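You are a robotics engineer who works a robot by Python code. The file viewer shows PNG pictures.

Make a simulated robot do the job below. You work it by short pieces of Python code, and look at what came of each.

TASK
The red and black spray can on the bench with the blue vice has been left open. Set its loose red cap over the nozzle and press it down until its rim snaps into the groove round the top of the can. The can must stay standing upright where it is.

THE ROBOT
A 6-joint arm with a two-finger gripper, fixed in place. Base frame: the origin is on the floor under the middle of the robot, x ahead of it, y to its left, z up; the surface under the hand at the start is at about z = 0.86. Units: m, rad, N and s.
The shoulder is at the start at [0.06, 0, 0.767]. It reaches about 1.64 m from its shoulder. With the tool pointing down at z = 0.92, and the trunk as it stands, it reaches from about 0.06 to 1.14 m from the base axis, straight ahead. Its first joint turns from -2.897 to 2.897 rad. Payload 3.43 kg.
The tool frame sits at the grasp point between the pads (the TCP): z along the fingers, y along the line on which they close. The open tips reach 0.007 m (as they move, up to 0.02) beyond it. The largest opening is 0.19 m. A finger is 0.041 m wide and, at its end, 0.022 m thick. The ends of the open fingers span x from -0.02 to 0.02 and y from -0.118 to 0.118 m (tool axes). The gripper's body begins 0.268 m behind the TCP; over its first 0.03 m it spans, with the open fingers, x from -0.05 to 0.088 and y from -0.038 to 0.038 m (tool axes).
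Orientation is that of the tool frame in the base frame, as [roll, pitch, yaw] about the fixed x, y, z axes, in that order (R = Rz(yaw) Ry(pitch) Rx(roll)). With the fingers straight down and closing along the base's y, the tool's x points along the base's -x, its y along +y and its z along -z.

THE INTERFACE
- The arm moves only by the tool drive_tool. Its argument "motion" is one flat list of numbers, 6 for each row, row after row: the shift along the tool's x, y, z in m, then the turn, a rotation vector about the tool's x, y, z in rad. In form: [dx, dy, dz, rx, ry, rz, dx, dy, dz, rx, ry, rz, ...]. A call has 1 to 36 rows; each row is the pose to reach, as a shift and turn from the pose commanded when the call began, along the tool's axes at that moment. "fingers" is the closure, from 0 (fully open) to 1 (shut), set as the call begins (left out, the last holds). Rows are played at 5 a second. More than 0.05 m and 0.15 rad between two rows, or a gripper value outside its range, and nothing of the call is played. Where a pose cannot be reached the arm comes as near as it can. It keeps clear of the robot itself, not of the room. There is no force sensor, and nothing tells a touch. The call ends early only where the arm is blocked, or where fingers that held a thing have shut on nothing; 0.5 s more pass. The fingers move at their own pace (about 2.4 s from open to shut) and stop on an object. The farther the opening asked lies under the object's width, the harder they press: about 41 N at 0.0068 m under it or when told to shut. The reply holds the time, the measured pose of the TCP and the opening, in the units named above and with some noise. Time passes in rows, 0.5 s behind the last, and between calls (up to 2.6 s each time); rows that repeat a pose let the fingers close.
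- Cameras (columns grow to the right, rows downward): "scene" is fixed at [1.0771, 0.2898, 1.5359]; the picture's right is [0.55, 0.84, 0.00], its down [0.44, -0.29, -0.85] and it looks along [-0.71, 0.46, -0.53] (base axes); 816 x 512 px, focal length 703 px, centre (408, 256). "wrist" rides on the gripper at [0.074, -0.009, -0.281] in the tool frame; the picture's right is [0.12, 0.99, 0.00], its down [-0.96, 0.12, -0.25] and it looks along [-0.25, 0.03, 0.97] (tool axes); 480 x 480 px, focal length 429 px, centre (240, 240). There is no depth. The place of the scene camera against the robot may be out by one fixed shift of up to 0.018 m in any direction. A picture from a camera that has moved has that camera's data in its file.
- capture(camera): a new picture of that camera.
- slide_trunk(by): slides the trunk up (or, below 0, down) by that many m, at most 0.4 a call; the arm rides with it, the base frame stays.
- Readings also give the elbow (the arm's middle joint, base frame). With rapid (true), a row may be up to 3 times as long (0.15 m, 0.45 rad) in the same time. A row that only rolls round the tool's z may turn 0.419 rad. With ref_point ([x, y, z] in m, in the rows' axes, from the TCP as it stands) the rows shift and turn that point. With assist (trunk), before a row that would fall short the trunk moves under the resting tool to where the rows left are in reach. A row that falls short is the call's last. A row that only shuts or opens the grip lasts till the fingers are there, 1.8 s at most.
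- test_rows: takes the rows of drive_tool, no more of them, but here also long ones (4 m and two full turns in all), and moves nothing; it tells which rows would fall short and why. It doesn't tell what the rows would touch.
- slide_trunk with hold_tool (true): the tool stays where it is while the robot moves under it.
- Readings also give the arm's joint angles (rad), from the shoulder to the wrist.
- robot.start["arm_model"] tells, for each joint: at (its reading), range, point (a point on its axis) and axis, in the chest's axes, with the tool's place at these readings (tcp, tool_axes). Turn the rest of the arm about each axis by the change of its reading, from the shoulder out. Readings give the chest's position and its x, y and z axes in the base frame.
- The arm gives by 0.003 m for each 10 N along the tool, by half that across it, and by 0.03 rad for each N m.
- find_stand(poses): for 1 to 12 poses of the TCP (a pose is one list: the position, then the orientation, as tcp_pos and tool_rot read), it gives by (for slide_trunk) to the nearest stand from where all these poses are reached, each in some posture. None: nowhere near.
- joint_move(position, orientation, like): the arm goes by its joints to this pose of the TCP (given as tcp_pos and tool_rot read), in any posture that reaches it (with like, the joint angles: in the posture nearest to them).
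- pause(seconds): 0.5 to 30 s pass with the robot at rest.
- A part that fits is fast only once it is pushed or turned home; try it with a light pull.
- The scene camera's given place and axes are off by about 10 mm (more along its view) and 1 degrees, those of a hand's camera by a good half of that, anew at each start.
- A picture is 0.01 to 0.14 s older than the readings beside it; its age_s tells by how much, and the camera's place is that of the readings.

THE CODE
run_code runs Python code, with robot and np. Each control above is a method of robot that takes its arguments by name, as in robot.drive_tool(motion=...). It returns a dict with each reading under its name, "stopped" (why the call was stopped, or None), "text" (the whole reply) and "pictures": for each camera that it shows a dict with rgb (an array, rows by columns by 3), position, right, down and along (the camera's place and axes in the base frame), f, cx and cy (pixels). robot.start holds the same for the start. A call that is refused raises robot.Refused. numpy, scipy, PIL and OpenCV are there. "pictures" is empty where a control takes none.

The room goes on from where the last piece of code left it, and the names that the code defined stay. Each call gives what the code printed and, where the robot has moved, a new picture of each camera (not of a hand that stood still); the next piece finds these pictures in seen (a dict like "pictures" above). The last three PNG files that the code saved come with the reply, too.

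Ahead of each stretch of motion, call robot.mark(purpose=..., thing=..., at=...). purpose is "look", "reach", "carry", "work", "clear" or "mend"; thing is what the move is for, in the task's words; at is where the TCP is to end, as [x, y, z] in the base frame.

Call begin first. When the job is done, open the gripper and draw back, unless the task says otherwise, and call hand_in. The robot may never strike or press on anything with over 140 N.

Request:
begin()

```text
The code runs in /workdir/runs/start0.
clock: 0.0
tcp_pos: [0.6124, 0.3788, 1.2252]
tool_rot: [-3.14, -0.001, -3.14]
gripper_width: 0.1901
joint angles: [-0.6, 0.206, 0.0, 1.077, 0.0, 1.857, 0.6]
elbow: [0.2195, 0.1052, 1.4517]
trunk travel left (down, up): [-0.142, 0.098]
chest position: [0.0002, -0.0005, 0.7656]
chest axes: [[1.0, 0.0004, -0.0001], [-0.0004, 1.0, -0.0002], [0.0001, 0.0002, 1.0]]
at 0 s; pictures: scene, wrist
```

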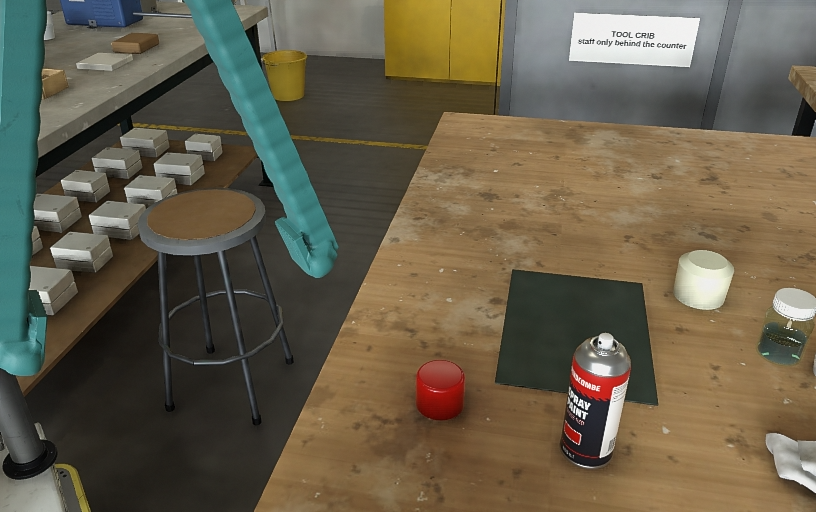

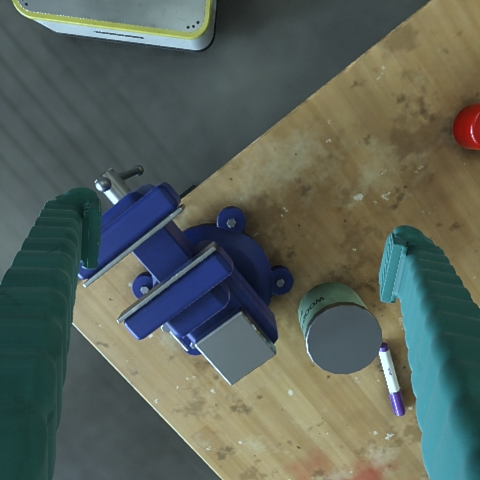

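```python
from PIL import Image
import cv2
s=robot.start
for k,v in s.items():
    if k!='pictures': print(k,v)
for c,p in s['pictures'].items():
    print(c,{k:v for k,v in p.items() if k!='rgb'})
sc=s['pictures']['scene']; wr=s['pictures']['wrist']
def crop(p,box,z,name):
    im=Image.fromarray(p['rgb'] if isinstance(p,dict) else p).crop(box); im=im.resize((im.width*z,im.height*z),Image.BICUBIC); im.save(name)
crop(sc,(540,320,660,480),6,'a.png'); crop(sc,(400,345,480,435),10,'b.png')
```

```text
stopped None
text clock: 0.0
tcp_pos: [0.6124, 0.3788, 1.2252]
tool_rot: [-3.14, -0.001, -3.14]
gripper_width: 0.1901
joint angles: [-0.6, 0.206, 0.0, 1.077, 0.0, 1.857, 0.6]
elbow: [0.2195, 0.1052, 1.4517]
trunk travel left (down, up): [-0.142, 0.098]
chest position: [0.0002, -0.0005, 0.7656]
chest axes: [[1.0, 0.0004, -0.0001], [-0.0004, 1.0, -0.0002], [0.0001, 0.0002, 1.0]]
clock 0.0
tcp_pos [0.6124, 0.3788, 1.2252]
tool_rot [-3.14, -0.001, -3.14]
gripper_width 0.1901
joint angles [-0.6, 0.206, 0.0, 1.077, 0.0, 1.857, 0.6]
elbow [0.2195, 0.1052, 1.4517]
trunk travel left (down, up) [-0.142, 0.098]
chest position [0.0002, -0.0005, 0.7656]
chest axes [[1.0, 0.0004, -0.0001], [-0.0004, 1.0, -0.0002], [0.0001, 0.0002, 1.0]]
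arm_model {'at': [-0.60022, 0.2063, 0.0, 1.07774, 0.0, 1.85755, 0.59987], 'range': [[-2.86234, 2.86234], [-1.46608, 2.05949], [0.0, 0.0], [0.03491, 2.56563], [-2.86234, 2.86234], [-2.00713, 2.00713], [-3.00197, 3.00197]], 'point': [[0.06, -0.0001, -0.2143], [0.06, -0.0001, 0.0001], [0.0958, 0.0244, 0.2079], [0.218, 0.1079, 0.683], [0.3367, 0.1891, 0.775], [0.6124, 0.3779, 0.8736], [0.6124, 0.3779, 0.8036]], 'axis': [[0.0001, 0.0002, -1.0], [-0.5648, 0.8252, 0.0001], [0.0, 0.0, 0.0], [-0.5648, 0.8252, 0.0001], [0.7915, 0.5417, 0.283], [-0.5648, 0.8252, 0.0001], [0.0001, 0.0002, -1.0]], 'slides': [False, False, False, False, False, False, False], 'tcp': [0.6125, 0.378, 0.4586], 'tool_axes': [[-1.0, -0.0004, -0.0001], [-0.0004, 1.0, 0.0002], [0.0001, 0.0002, -1.0]]}
scene {'position': array([1.0771, 0.2898, 1.5359]), 'right': array([0.5459, 0.8379, 0.    ]), 'down': array([ 0.4437, -0.2891, -0.8482]), 'along': array([-0.7107,  0.463 , -0.5296]), 'f': 703.4, 'cx': 408.0, 'cy': 256.0, 'age_s': 0.042}
wrist {'position': array([0.5386, 0.3682, 1.5055]), 'right': array([-1.185e-01,  9.930e-01, -6.000e-04]), 'down': array([0.9623, 0.1149, 0.2467]), 'along': array([ 0.245 ,  0.0287, -0.9691]), 'f': 429.1, 'cx': 240.0, 'cy': 240.0, 'age_s': 0.052}
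at 0 s; pictures: a.png, b.png
```

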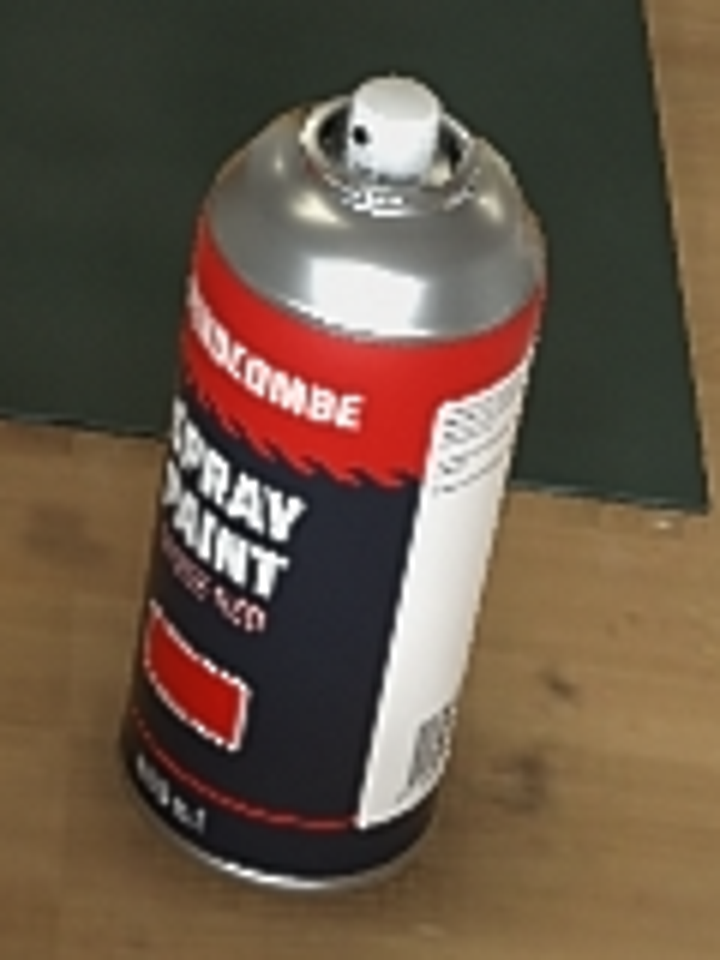

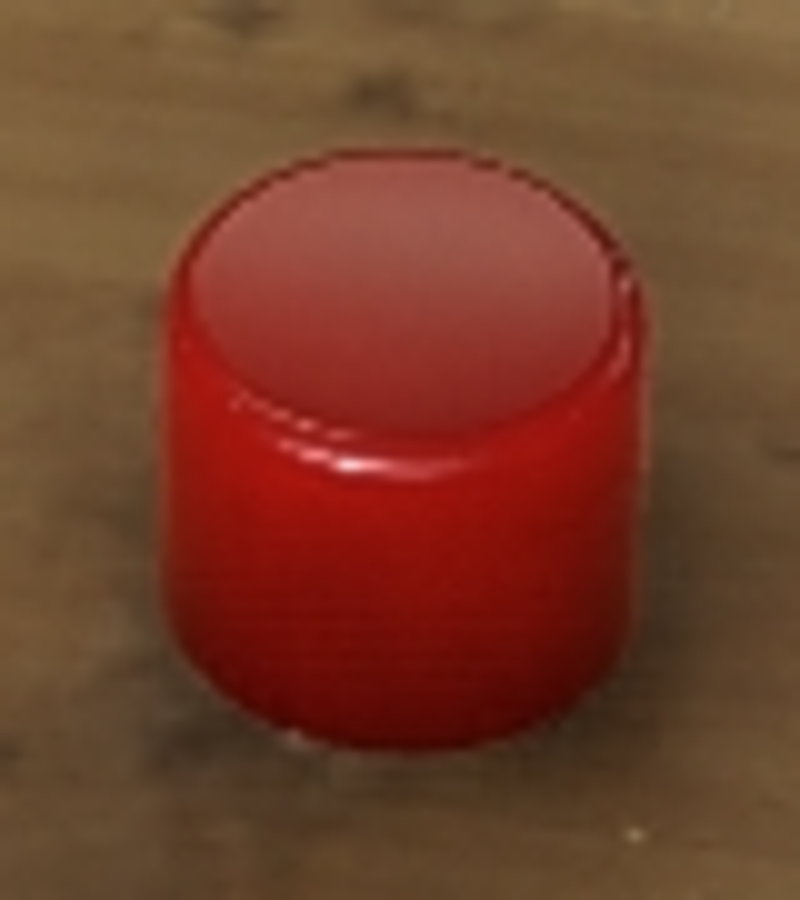

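```python
def ray(p,u,v):
    d=p['along']+p['right']*(u-p['cx'])/p['f']+p['down']*(v-p['cy'])/p['f']
    return d/np.linalg.norm(d)
def atz(p,u,v,z):
    d=ray(p,u,v); return p['position']+d*(z-p['position'][2])/d[2]
def proj(p,X):
    D=np.asarray(X)-p['position']; z=D@p['along']
    return np.stack([p['cx']+p['f']*(D@p['right'])/z,p['cy']+p['f']*(D@p['down'])/z],-1)
def avg(cam,n=8):
    rs=[robot.capture(camera=cam) for _ in range(n)]
    ps=[r['pictures'][cam] for r in rs]
    q=dict(ps[0]); q['img']=np.mean([p['rgb'].astype(float) for p in ps],0); q['rgb']=q['img'].round().astype(np.uint8)
    for k in ['position','right','down','along']: q[k]=np.mean([p[k] for p in ps],0)
    q['rs']=[{k:v for k,v in r.items() if k!='pictures'} for r in rs]
    return q
S0=avg('scene'); W0=avg('wrist')
print(S0['rs'][-1]['text'])
for z in (0.86,0.91,0.915): print('cap top',atz(sc,440.2,374.5,z))
print('cap base',atz(sc,440,403.5,.86), 'front',atz(sc,440,420,.86))
print('can base',atz(sc,586.5,448,.86))
for z in (1.04,1.06,1.08): print('noz',atz(sc,606,337,z))
crop(W0,(400,70,480,180),8,'a.png'); crop(S0,(0,0,816,512),2,'b.png'); crop(W0,(0,0,480,480),2,'c.png')
```

```text
taken
cap top [0.46304475 0.74474566 0.86      ]
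cap top [0.50846976 0.71109086 0.91      ]
cap top [0.51301226 0.70772538 0.915     ]
cap base [0.51072599 0.71064281 0.86      ] front [0.53589063 0.69282906 0.86      ]
can base [0.67654956 0.81970322 0.86      ]
noz [0.67712221 0.81597434 1.04      ]
noz [0.69325359 0.79475335 1.06      ]
noz [0.70938498 0.77353237 1.08      ]
at 0 s; pictures: a.png, b.png, c.png
```

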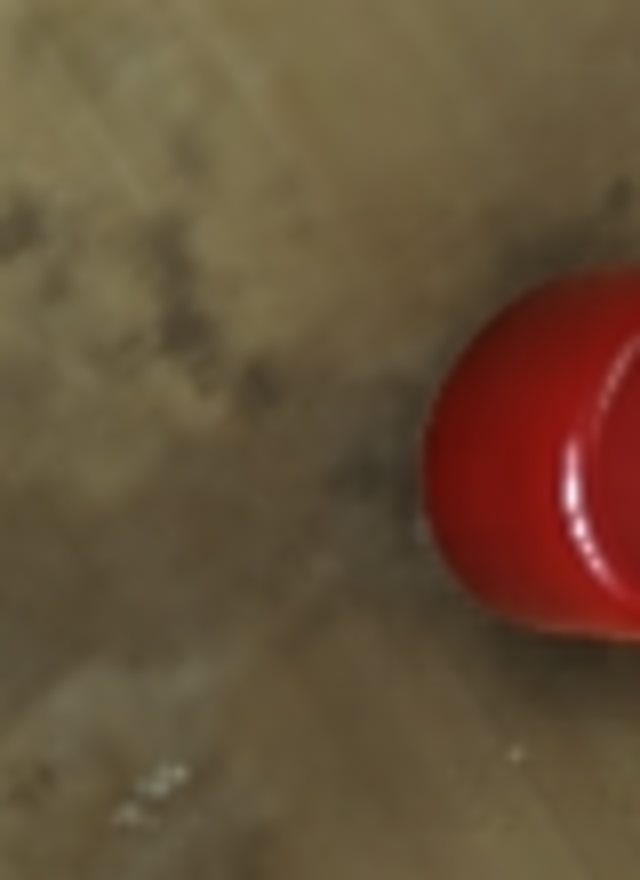

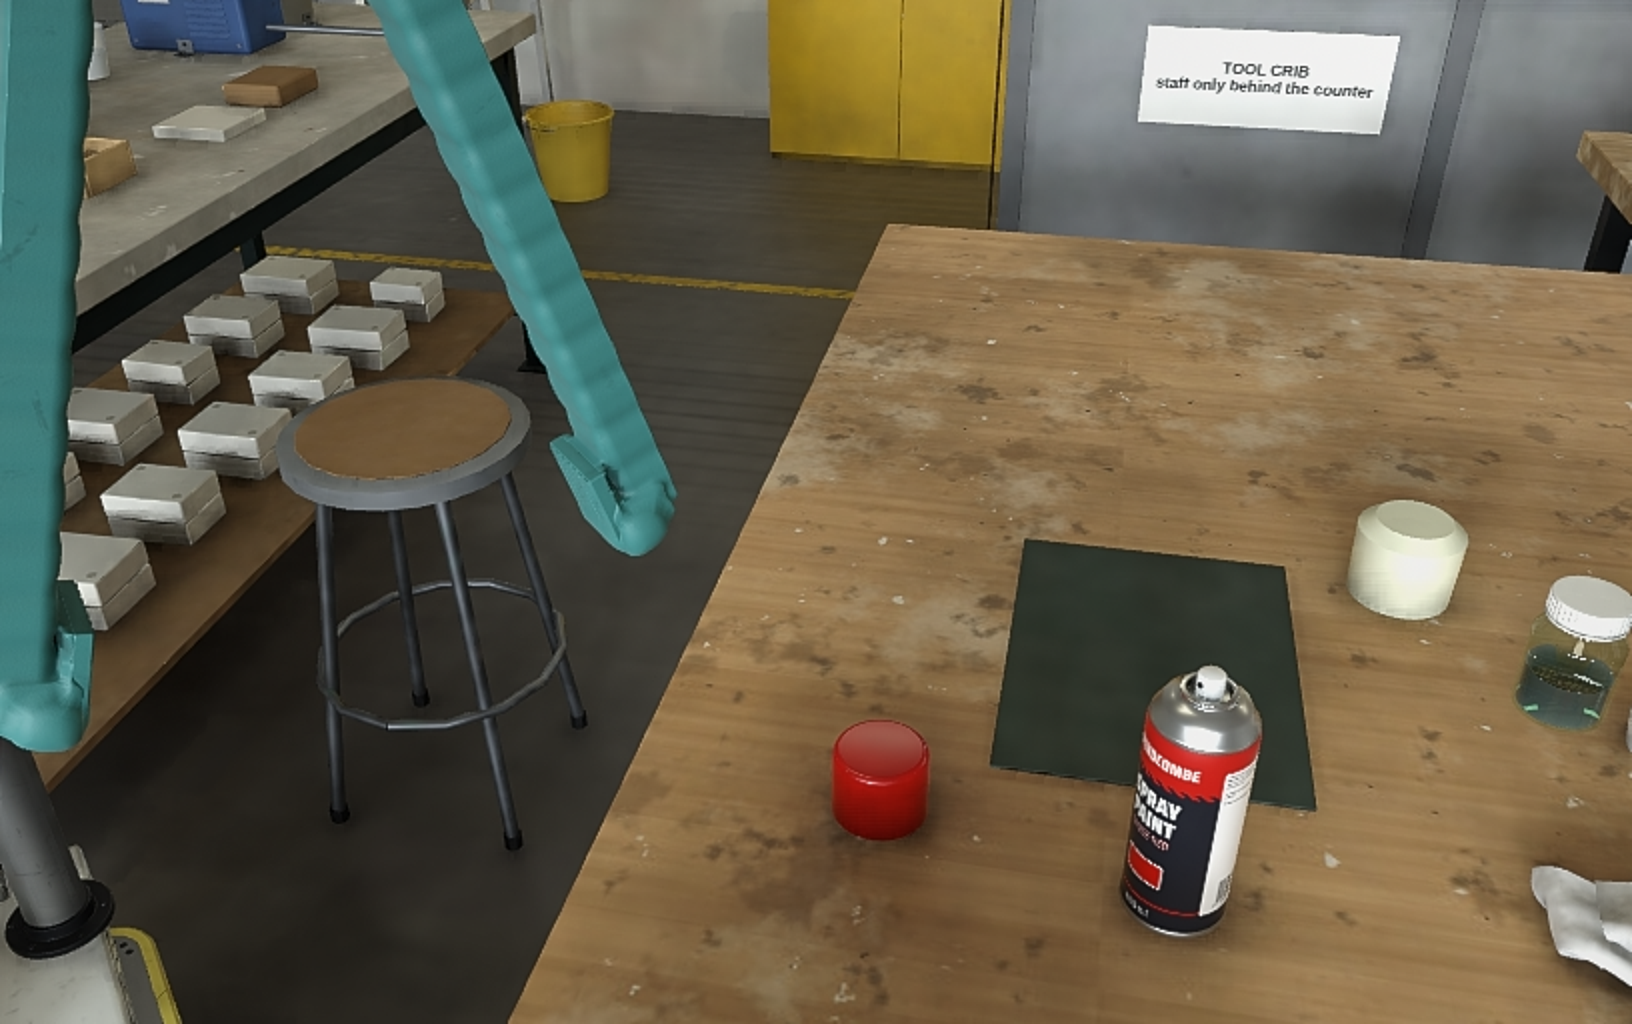

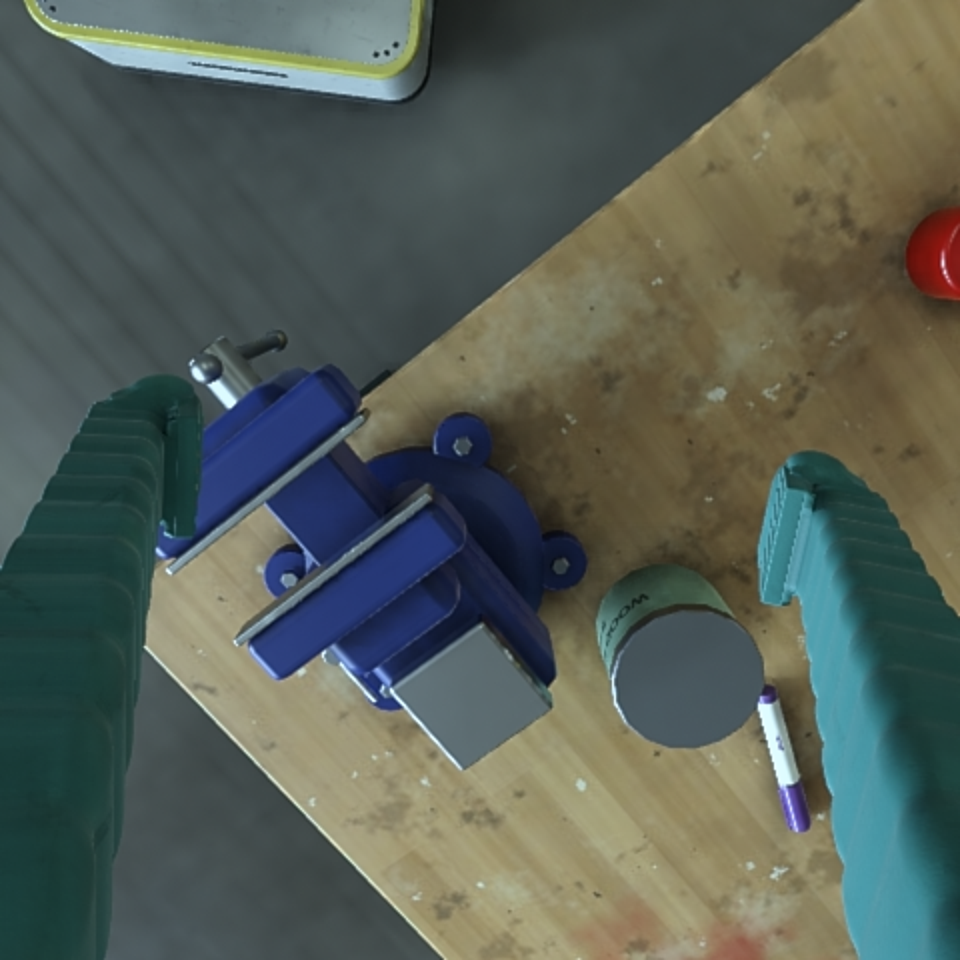

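```python
from scipy.spatial.transform import Rotation as Rot
print(W0['rs'][0])
for i in range(4):
    p=robot.capture(camera='wrist')['pictures']['wrist']; print(p['position'],p['right'],p['along'],p['age_s'],p['rgb'][100,100:103].ravel())
def Rdown(yaw): return Rot.from_euler('z',yaw).as_matrix()@np.diag([-1.,1,-1])
cmdP=np.array(s['tcp_pos']); cmdR=Rdown(0)
def rows_for(poses):
    out=[]
    for P,R in poses:
        out+=list(cmdR.T@(np.asarray(P)-cmdP))+list(Rot.from_matrix(cmdR.T@R).as_rotvec())
    return [float(x) for x in out]
log=[]
def drive(poses,fingers=None):
    global cmdP,cmdR
    kw={} if fingers is None else dict(fingers=float(fingers))
    r=robot.drive_tool(motion=rows_for(poses),**kw)
    cmdP=np.array(poses[-1][0],float); cmdR=poses[-1][1].copy()
    log.append((cmdP.copy(),cmdR.copy(),r))
    print(r['text']); print('stopped',r['stopped'],'meas-cmd mm',((np.array(r['tcp_pos'])-cmdP)*1e3).round(1),
      'rot err',Rot.from_matrix(Rot.from_euler('xyz',r['tool_rot']).as_matrix()@cmdR.T).as_rotvec().round(4))
    return r
def bez(ctrl,R1,n):
    from math import comb
    C=np.array([cmdP]+[np.array(c,float) for c in ctrl]); m=len(C)-1
    T=np.linspace(0,1,400); B=sum(comb(m,i)*((1-T)**(m-i)*T**i)[:,None]*C[i] for i in range(m+1))
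    L=np.r_[0,np.cumsum(np.linalg.norm(np.diff(B,axis=0),axis=1))]; L=L/max(L[-1],1e-9)
    rv=Rot.from_matrix(cmdR.T@R1).as_rotvec(); out=[]
    for k in range(1,n+1):
        t=k/n; e=t*t*(3-2*t)
        out.append((np.array([np.interp(e,L,B[:,j]) for j in range(3)]),cmdR@Rot.from_rotvec(rv*e).as_matrix()))
    return out
YAW=np.radians(37); RG=Rdown(YAW)
path=bez([(0.52,0.68,1.19),(0.51,0.71,1.04)],RG,15)
print(robot.test_rows(motion=rows_for(path+[((0.51,0.71,0.89),RG),((0.51,0.71,1.1),RG),((0.677,0.818,1.1),RG),((0.677,0.818,1.0),RG),((0.677,0.818,1.18),RG)]))['text'])
print(atz(W0,453,129,0.86))
```

```text
{'stopped': None, 'text': 'taken', 'taken': ''}
[0.5386 0.3682 1.5055] [-1.185e-01  9.930e-01 -6.000e-04] [ 0.245   0.0287 -0.9691] 0.052 [64 73 75 64 74 76 63 73 74]
[0.5386 0.3682 1.5055] [-1.185e-01  9.930e-01 -6.000e-04] [ 0.245   0.0287 -0.9691] 0.052 [66 77 76 65 77 76 65 76 76]
[0.5386 0.3682 1.5055] [-1.185e-01  9.930e-01 -6.000e-04] [ 0.245   0.0287 -0.9691] 0.052 [67 77 79 66 76 78 66 77 78]
[0.5386 0.3682 1.5055] [-1.185e-01  9.930e-01 -6.000e-04] [ 0.245   0.0287 -0.9691] 0.052 [70 81 82 71 81 82 69 80 81]
would fall short: row 18, 19, 20 (row 18: joint 5 at its end (1 is at the shoulder); short by 0.069 m and 0.0 rad; no clear posture reaches the last pose from here; it does with the tool turned by [0.314, -0.419, 0.0] rad about the base axes; with assist the robot looks for a place from which the rows are in reach)
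[0.49939658 0.67550833 0.86      ]
at 0 s; pictures: scene, wrist
```

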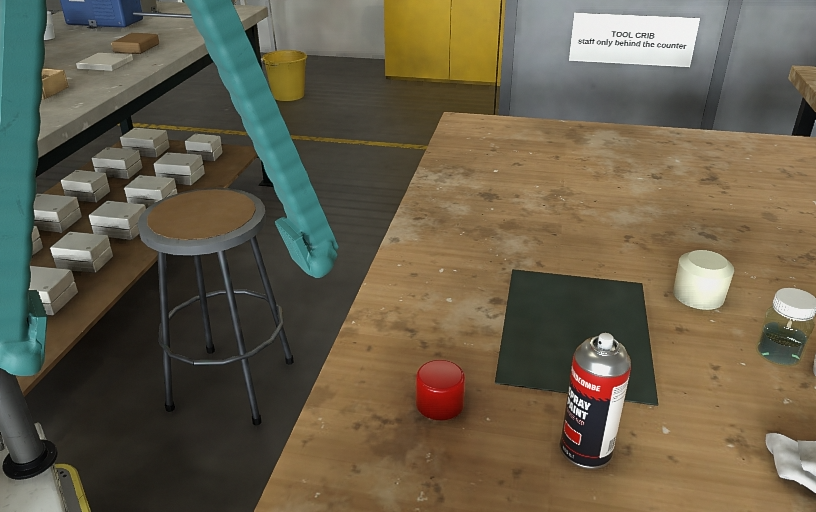

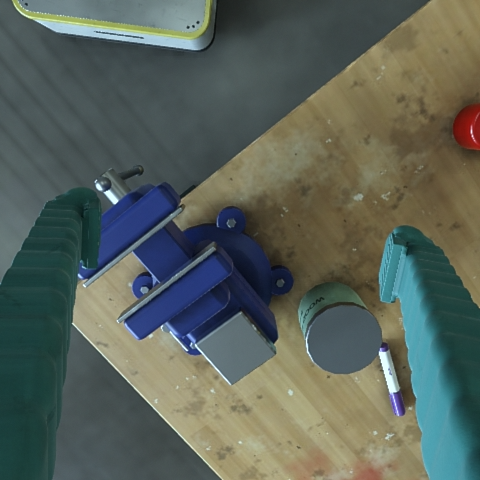

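```python
eul=lambda R:[float(x) for x in Rot.from_matrix(R).as_euler('xyz')]
for z in (1.0,1.02,1.05,1.08,1.1,1.12,1.15):
    r=robot.find_stand(poses=[[0.51,0.71,0.89]+eul(RG),[0.677,0.818,z]+eul(RG)])
    print(z,r['text'])
am=s['arm_model']
def fk(q):
    T=np.eye(4)
    for i in range(7):
        a=np.array(am['axis'][i]); 
        if not a.any(): continue
        a=a/np.linalg.norm(a); p=np.array(am['point'][i]); R=Rot.from_rotvec(a*(q[i]-am['at'][i])).as_matrix()
        M=np.eye(4); M[:3,:3]=R; M[:3,3]=p-R@p; T=T@M
    return T[:3,:3]@am['tcp']+T[:3,3], T[:3,:3]@np.array(am['tool_axes']).T
for q2 in np.arange(0.6,1.11,0.05):
    q=[0,q2,0,np.pi-2.007-q2,0,2.007,0]; P,R=fk(q); print(round(q2,2),round(q[3],2),(P[0]-0.06).round(3),(P[2]+0.7666).round(3),(P[2]+0.7666+.098).round(3))
print(np.hypot(.617,.818),np.hypot(.45,.71))
```

```text
1.0 by: None
1.02 by: None
1.05 by: None
1.08 by: None
1.1 by: None
1.12 by: None
1.15 by: None
0.6 0.53 0.883 1.168 1.266
0.65 0.48 0.91 1.146 1.244
0.7 0.43 0.937 1.122 1.22
0.75 0.38 0.961 1.097 1.195
0.8 0.33 0.985 1.07 1.168
0.85 0.28 1.007 1.043 1.141
0.9 0.23 1.028 1.014 1.112
0.95 0.18 1.048 0.984 1.082
1.0 0.13 1.066 0.954 1.052
1.05 0.08 1.082 0.922 1.02
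1.1 0.03 1.097 0.89 0.988
1.0246038258761285 0.8405950273467003
at 0 s; pictures: scene, wrist
```

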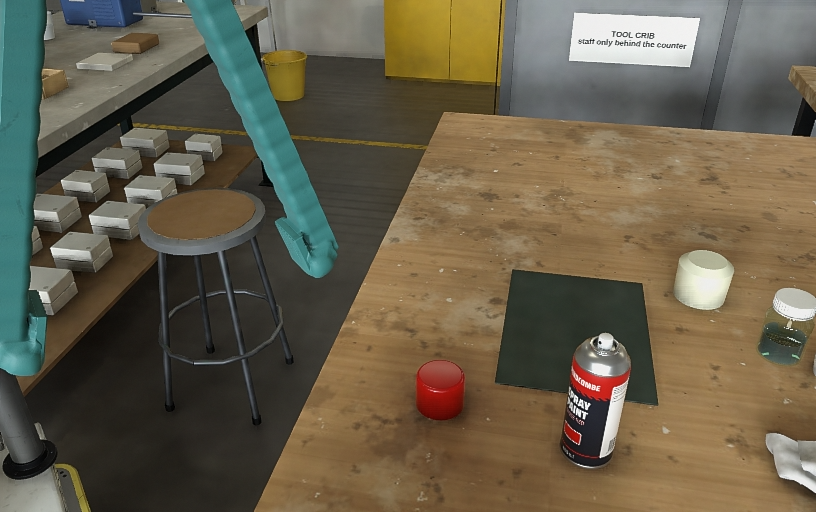

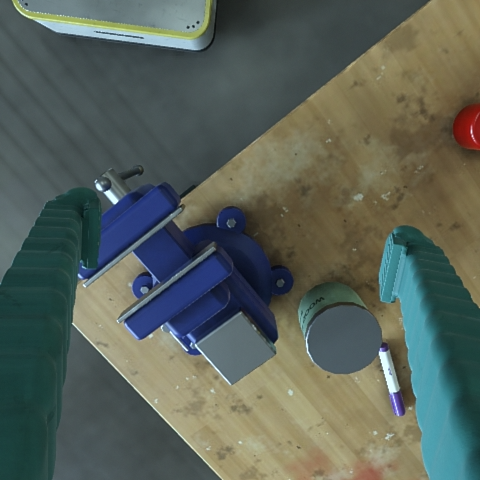

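```python
def Rt(yaw,tilt): # fingers lean outward by tilt
    return Rot.from_euler('z',yaw).as_matrix()@Rot.from_euler('y',-tilt).as_matrix()@np.diag([-1.,1,-1])
from scipy.optimize import least_squares
def ik(P,R,dz=0,q0=None):
    idx=[0,1,3,4,5,6]; q0=np.array(am['at'] if q0 is None else q0)
    def f(x):
        q=np.zeros(7); q[idx]=x; p,r=fk(q)
        return np.r_[p+[0,0,0.7666+dz]-P,0.3*Rot.from_matrix(r@R.T).as_rotvec()]
    o=least_squares(f,q0[idx]); return o.x.round(3),round(o.cost,8)
for td in (0,5,10,15,20,25,30,45):
    R=Rt(YAW,np.radians(td))
    print(td,R[:,2].round(2),[robot.find_stand(poses=[[0.51,0.71,0.89]+eul(R),[0.677,0.818,z]+eul(R)])['text'] for z in (1.02,1.1,1.14)], ik(np.array([.677,.818,1.1]),R),ik(np.array([.677,.818,1.1]),R,0.095))
    print('   ',robot.test_rows(motion=rows_for([((0.51,0.71,1.04),R),((0.51,0.71,0.89),R),((0.51,0.71,1.1),R),((0.677,0.818,1.1),R),((0.677,0.818,1.0),R),((0.677,0.818,1.14),R)]))['text'])
crop(S0,(250,180,370,300),8,'a.png'); crop(W0,(360,210,460,330),8,'b.png'); crop(W0,(20,170,120,290),8,'c.png')
```

```text
0 [ 0.  0. -1.] ['by: None', 'by: None', 'by: None'] (array([-0.925,  0.859,  0.16 , -0.   ,  2.048,  0.279]), np.float64(0.00043991)) (array([-0.925,  0.835,  0.4  , -0.   ,  1.907,  0.279]), np.float64(0.0))
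    would fall short: row 4, 5, 6 (row 4: joint 5 at its end (1 is at the shoulder); short by 0.071 m and 0.0 rad; no clear posture reaches the last pose from here; it does with the tool turned by [0.524, -0.07, 0.0] rad about the base axes; with assist the robot looks for a place from which the rows are in reach)
5 [ 0.07  0.05 -1.  ] ['by: None', 'by: None', 'by: None'] (array([-0.935,  0.853,  0.16 , -0.028,  2.019,  0.275]), np.float64(5.482e-05)) (array([-0.935,  0.708,  0.67 , -0.025,  1.68 ,  0.285]), np.float64(0.0))
    would fall short: row 4, 6 (row 4: joint 5 at its end (1 is at the shoulder); short by 0.02 m and 0.0 rad; no clear posture reaches the last pose from here; it does with the tool turned by [0.524, -0.07, 0.035] rad about the base axes; with assist the robot looks for a place from which the rows are in reach)
10 [ 0.14  0.1  -0.98] ['by: 0.0', 'by: None', 'by: None'] (array([-0.945,  0.715,  0.466, -0.053,  1.794,  0.284]), np.float64(0.0)) (array([-0.945,  0.622,  0.847, -0.051,  1.506,  0.299]), np.float64(0.0))
    would fall short: row 6 (row 6: joint 5 at its end (1 is at the shoulder); short by 0.02 m and 0.0 rad; the last pose is in reach with the trunk moved by 0.05 m; with assist the robot looks for a place from which the rows are in reach)
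15 [ 0.21  0.16 -0.97] ['by: 0.0', 'by: None', 'by: None'] (array([-0.957,  0.6  ,  0.713, -0.079,  1.579,  0.3  ]), np.float64(0.0)) (array([-0.957,  0.551,  0.993, -0.081,  1.348,  0.319]), np.float64(0.0))
    every row is in reach
20 [ 0.27  0.21 -0.94] ['by: 0.0', 'by: 0.0', 'by: None'] (array([-0.969,  0.518,  0.886, -0.11 ,  1.406,  0.323]), np.float64(0.0)) (array([-0.969,  0.49 ,  1.122, -0.117,  1.2  ,  0.347]), np.float64(0.0))
    every row is in reach
25 [ 0.34  0.25 -0.91] ['by: 0.0', 'by: 0.0', 'by: 0.0'] (array([-0.981,  0.451,  1.03 , -0.147,  1.249,  0.353]), np.float64(0.0)) (array([-0.981,  0.438,  1.238, -0.16 ,  1.057,  0.385]), np.float64(0.0))
    every row is in reach
30 [ 0.4   0.3  -0.87] ['by: 0.0', 'by: 0.0', 'by: 0.0'] (array([-0.994,  0.395,  1.157, -0.192,  1.101,  0.392]), np.float64(0.0)) (array([-0.994,  0.392,  1.346, -0.216,  0.918,  0.437]), np.float64(0.0))
    every row is in reach
45 [ 0.56  0.43 -0.71] ['by: 0.0', 'by: 0.0', 'by: 0.0'] (array([-1.033,  0.27 ,  1.477, -0.43 ,  0.695,  0.62 ]), np.float64(0.0)) (array([-1.033,  0.293,  1.63 , -0.548,  0.539,  0.763]), np.float64(0.0))
    every row is in reach
at 0 s; pictures: scene, wrist, a.png, b.png, c.png
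```

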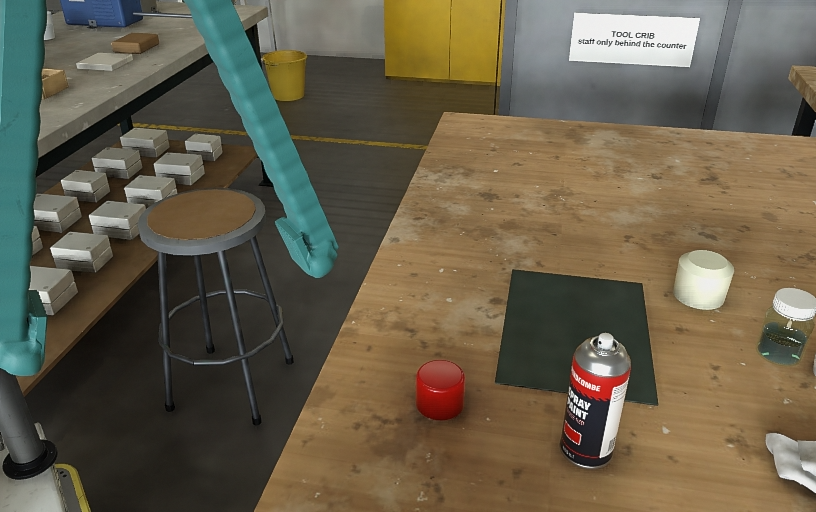

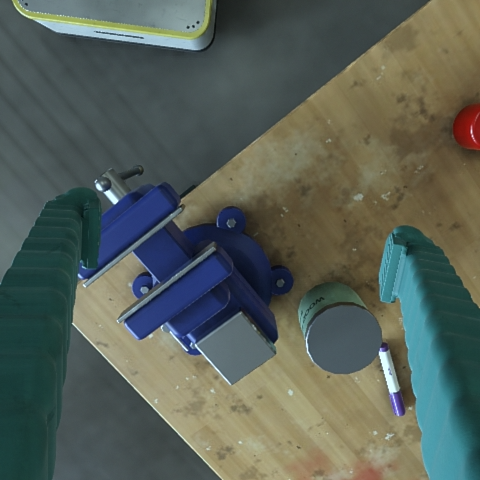

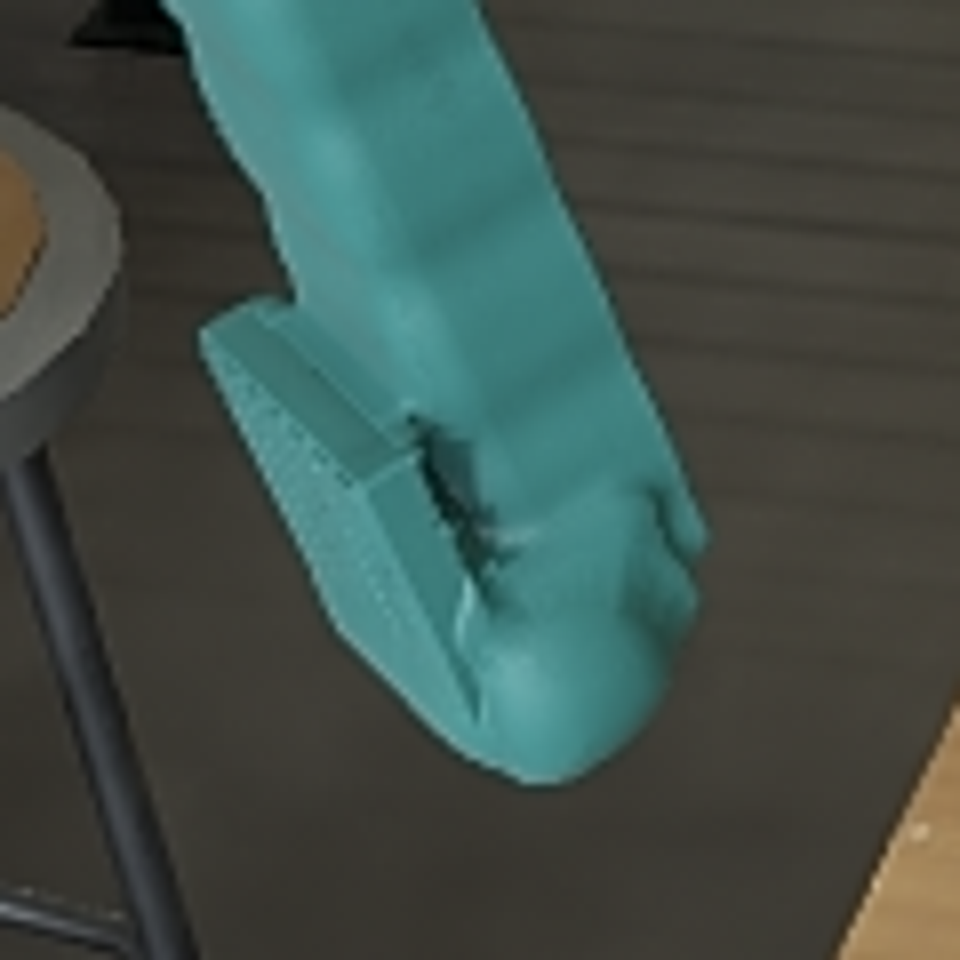

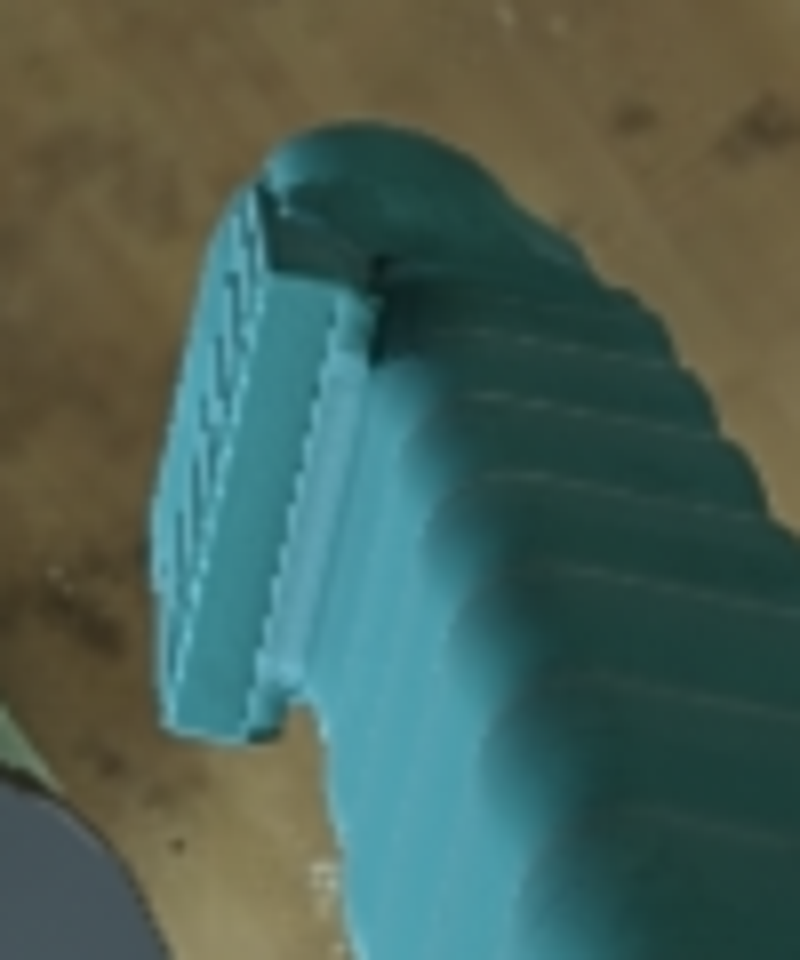

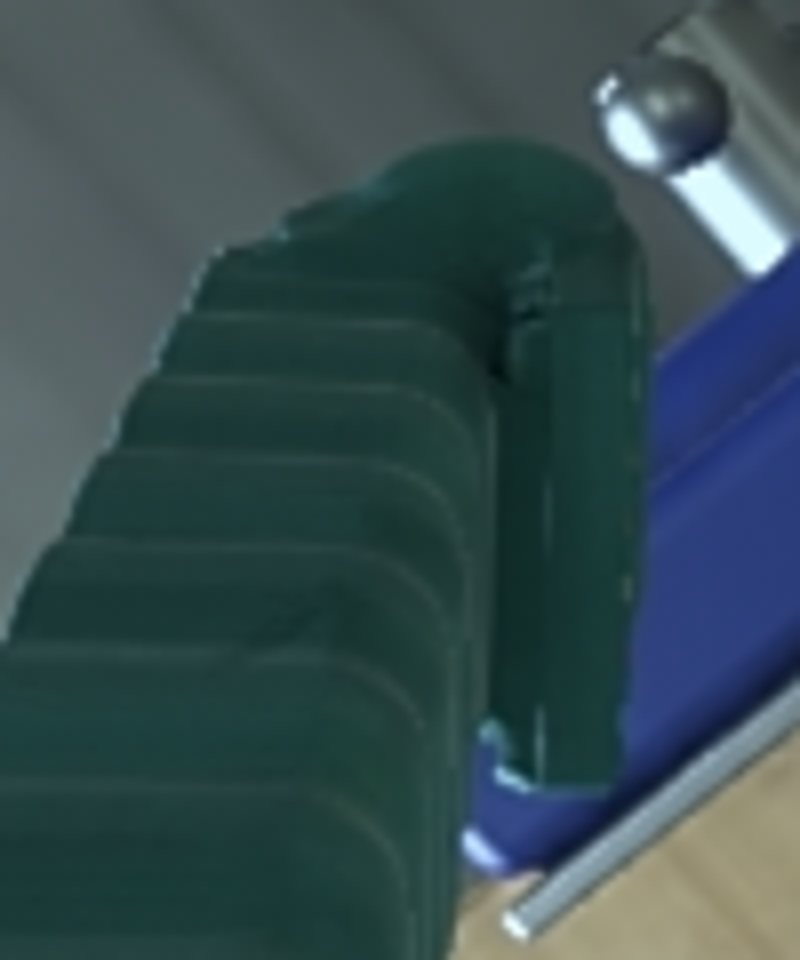

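```python
RG=Rt(YAW,np.radians(15))
G=np.array([0.506,0.708,0.90]); H=G-RG[:,2]*0.16
robot.mark(purpose='reach',thing='red cap',at=G.tolist())
r=drive(bez([(0.47,0.65,1.19),H],RG,14),fingers=0.42)
W1=avg('wrist'); S1=avg('scene'); crop(W1,(0,0,480,480),2,'a.png')
```

```text
clock: 3.3
tcp_pos: [0.4732, 0.6824, 1.0547]
tool_rot: [-3.14, 0.266, -2.496]
gripper_width: 0.1101
joint angles: [-1.086, 0.195, 0.0, 1.461, -0.119, 1.25, 0.464]
elbow: [0.1436, 0.1615, 1.4552]
joints allow a turn about the tool's z of: [2.443, -3.316]
trunk travel left (down, up): [-0.142, 0.098]
chest position: [0.0002, -0.0005, 0.7655]
chest axes: [[1.0, 0.0, -0.0001], [0.0, 1.0, -0.0002], [0.0001, 0.0002, 1.0]]
stopped None meas-cmd mm [ 0.3 -0.7  0.2] rot err [ 0.0013 -0.0043 -0.0006]
at 3 s; pictures: scene, wrist, a.png
```

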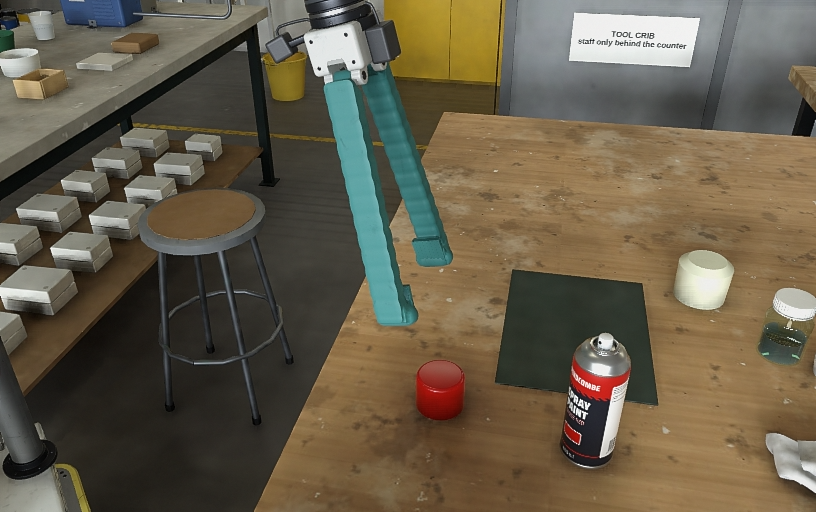

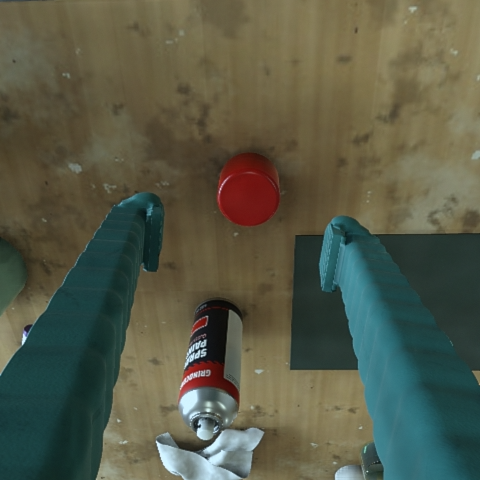

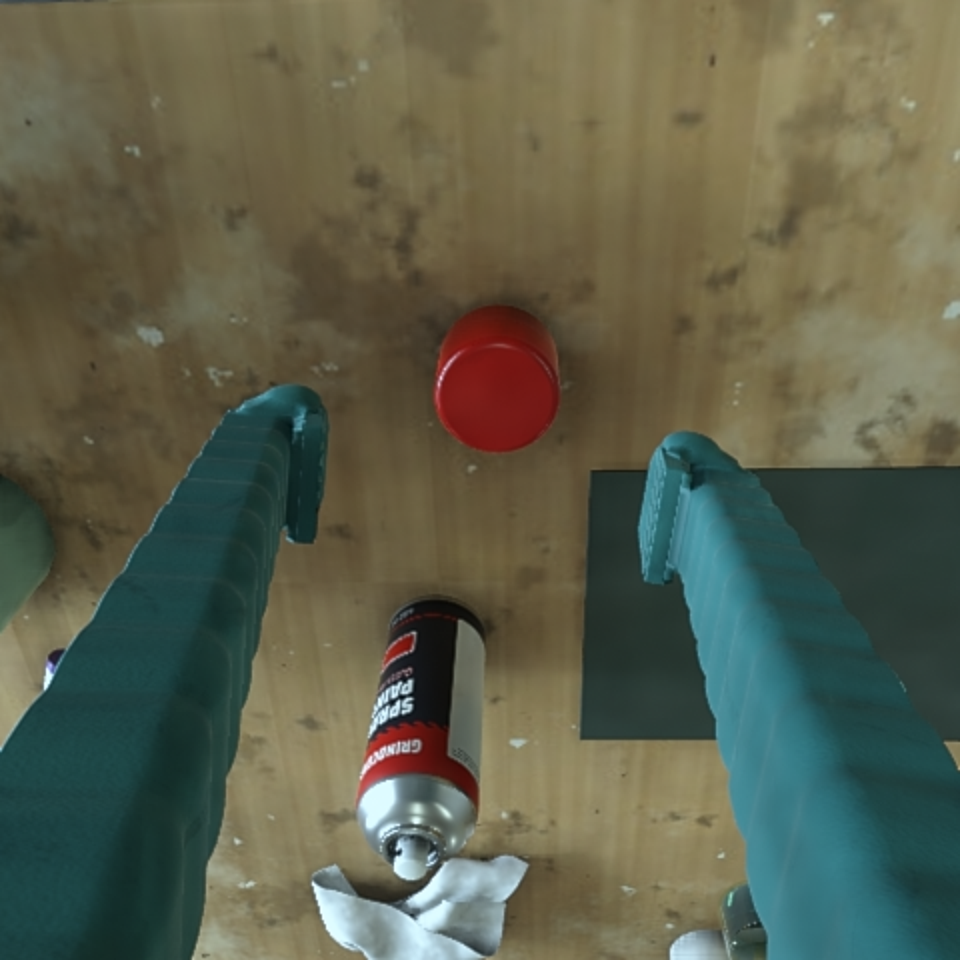

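```python
from scipy import ndimage as ndi
def setpose(W,r): W['P']=np.array(r['tcp_pos']); W['R']=Rot.from_euler('xyz',r['tool_rot']).as_matrix(); W['q']=r['joint angles']; W['w']=r['gripper_width']
setpose(W0,s); setpose(W1,r)
for W in (W0,W1):
    print(W['R'].T@(W['position']-W['P']),W['R'].T@W['right'],W['R'].T@W['along'])
    p,R=fk(W['q']); print(' fk',p+[0,0,.7666]-W['P'],Rot.from_matrix(R@W['R'].T).as_rotvec())
X0,Y0,RES=0.25,0.35,0.001
gx,gy=np.meshgrid(X0+RES*np.arange(750),Y0+RES*np.arange(850))
def ortho(p,z=0.86,pf=None):
    uv=(pf or proj)(p,np.stack([gx,gy,np.full_like(gx,z)],-1)).astype(np.float32)
    return cv2.remap(p['img'].astype(np.float32),uv[...,0]-.5,uv[...,1]-.5,cv2.INTER_CUBIC)
Image.fromarray(np.clip(np.hstack([ortho(W0),ortho(W1),ortho(S0)]),0,255).astype(np.uint8)).save('a.png')
crop(S1,(360,220,470,335),8,'b.png'); crop(W1,(120,180,370,305),6,'c.png')
```

```text
[ 0.07409705 -0.01092874 -0.28020899] [ 1.16917687e-01  9.93187352e-01 -8.64885804e-04] [-0.24601438  0.02985278  0.96880815]
 fk [ 0.00039492 -0.00077681  0.0005551 ] [ 0.00269235 -0.0024101  -0.00154295]
[ 0.07282326 -0.00820731 -0.28215443] [ 1.20713075e-01  9.92705555e-01 -5.78120187e-04] [-0.24222874  0.02996254  0.96973636]
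 fk [-0.00116203 -0.00050091  0.00015575] [-0.00242162  0.00205809  0.00075336]
at 3 s; pictures: b.png, c.png
```

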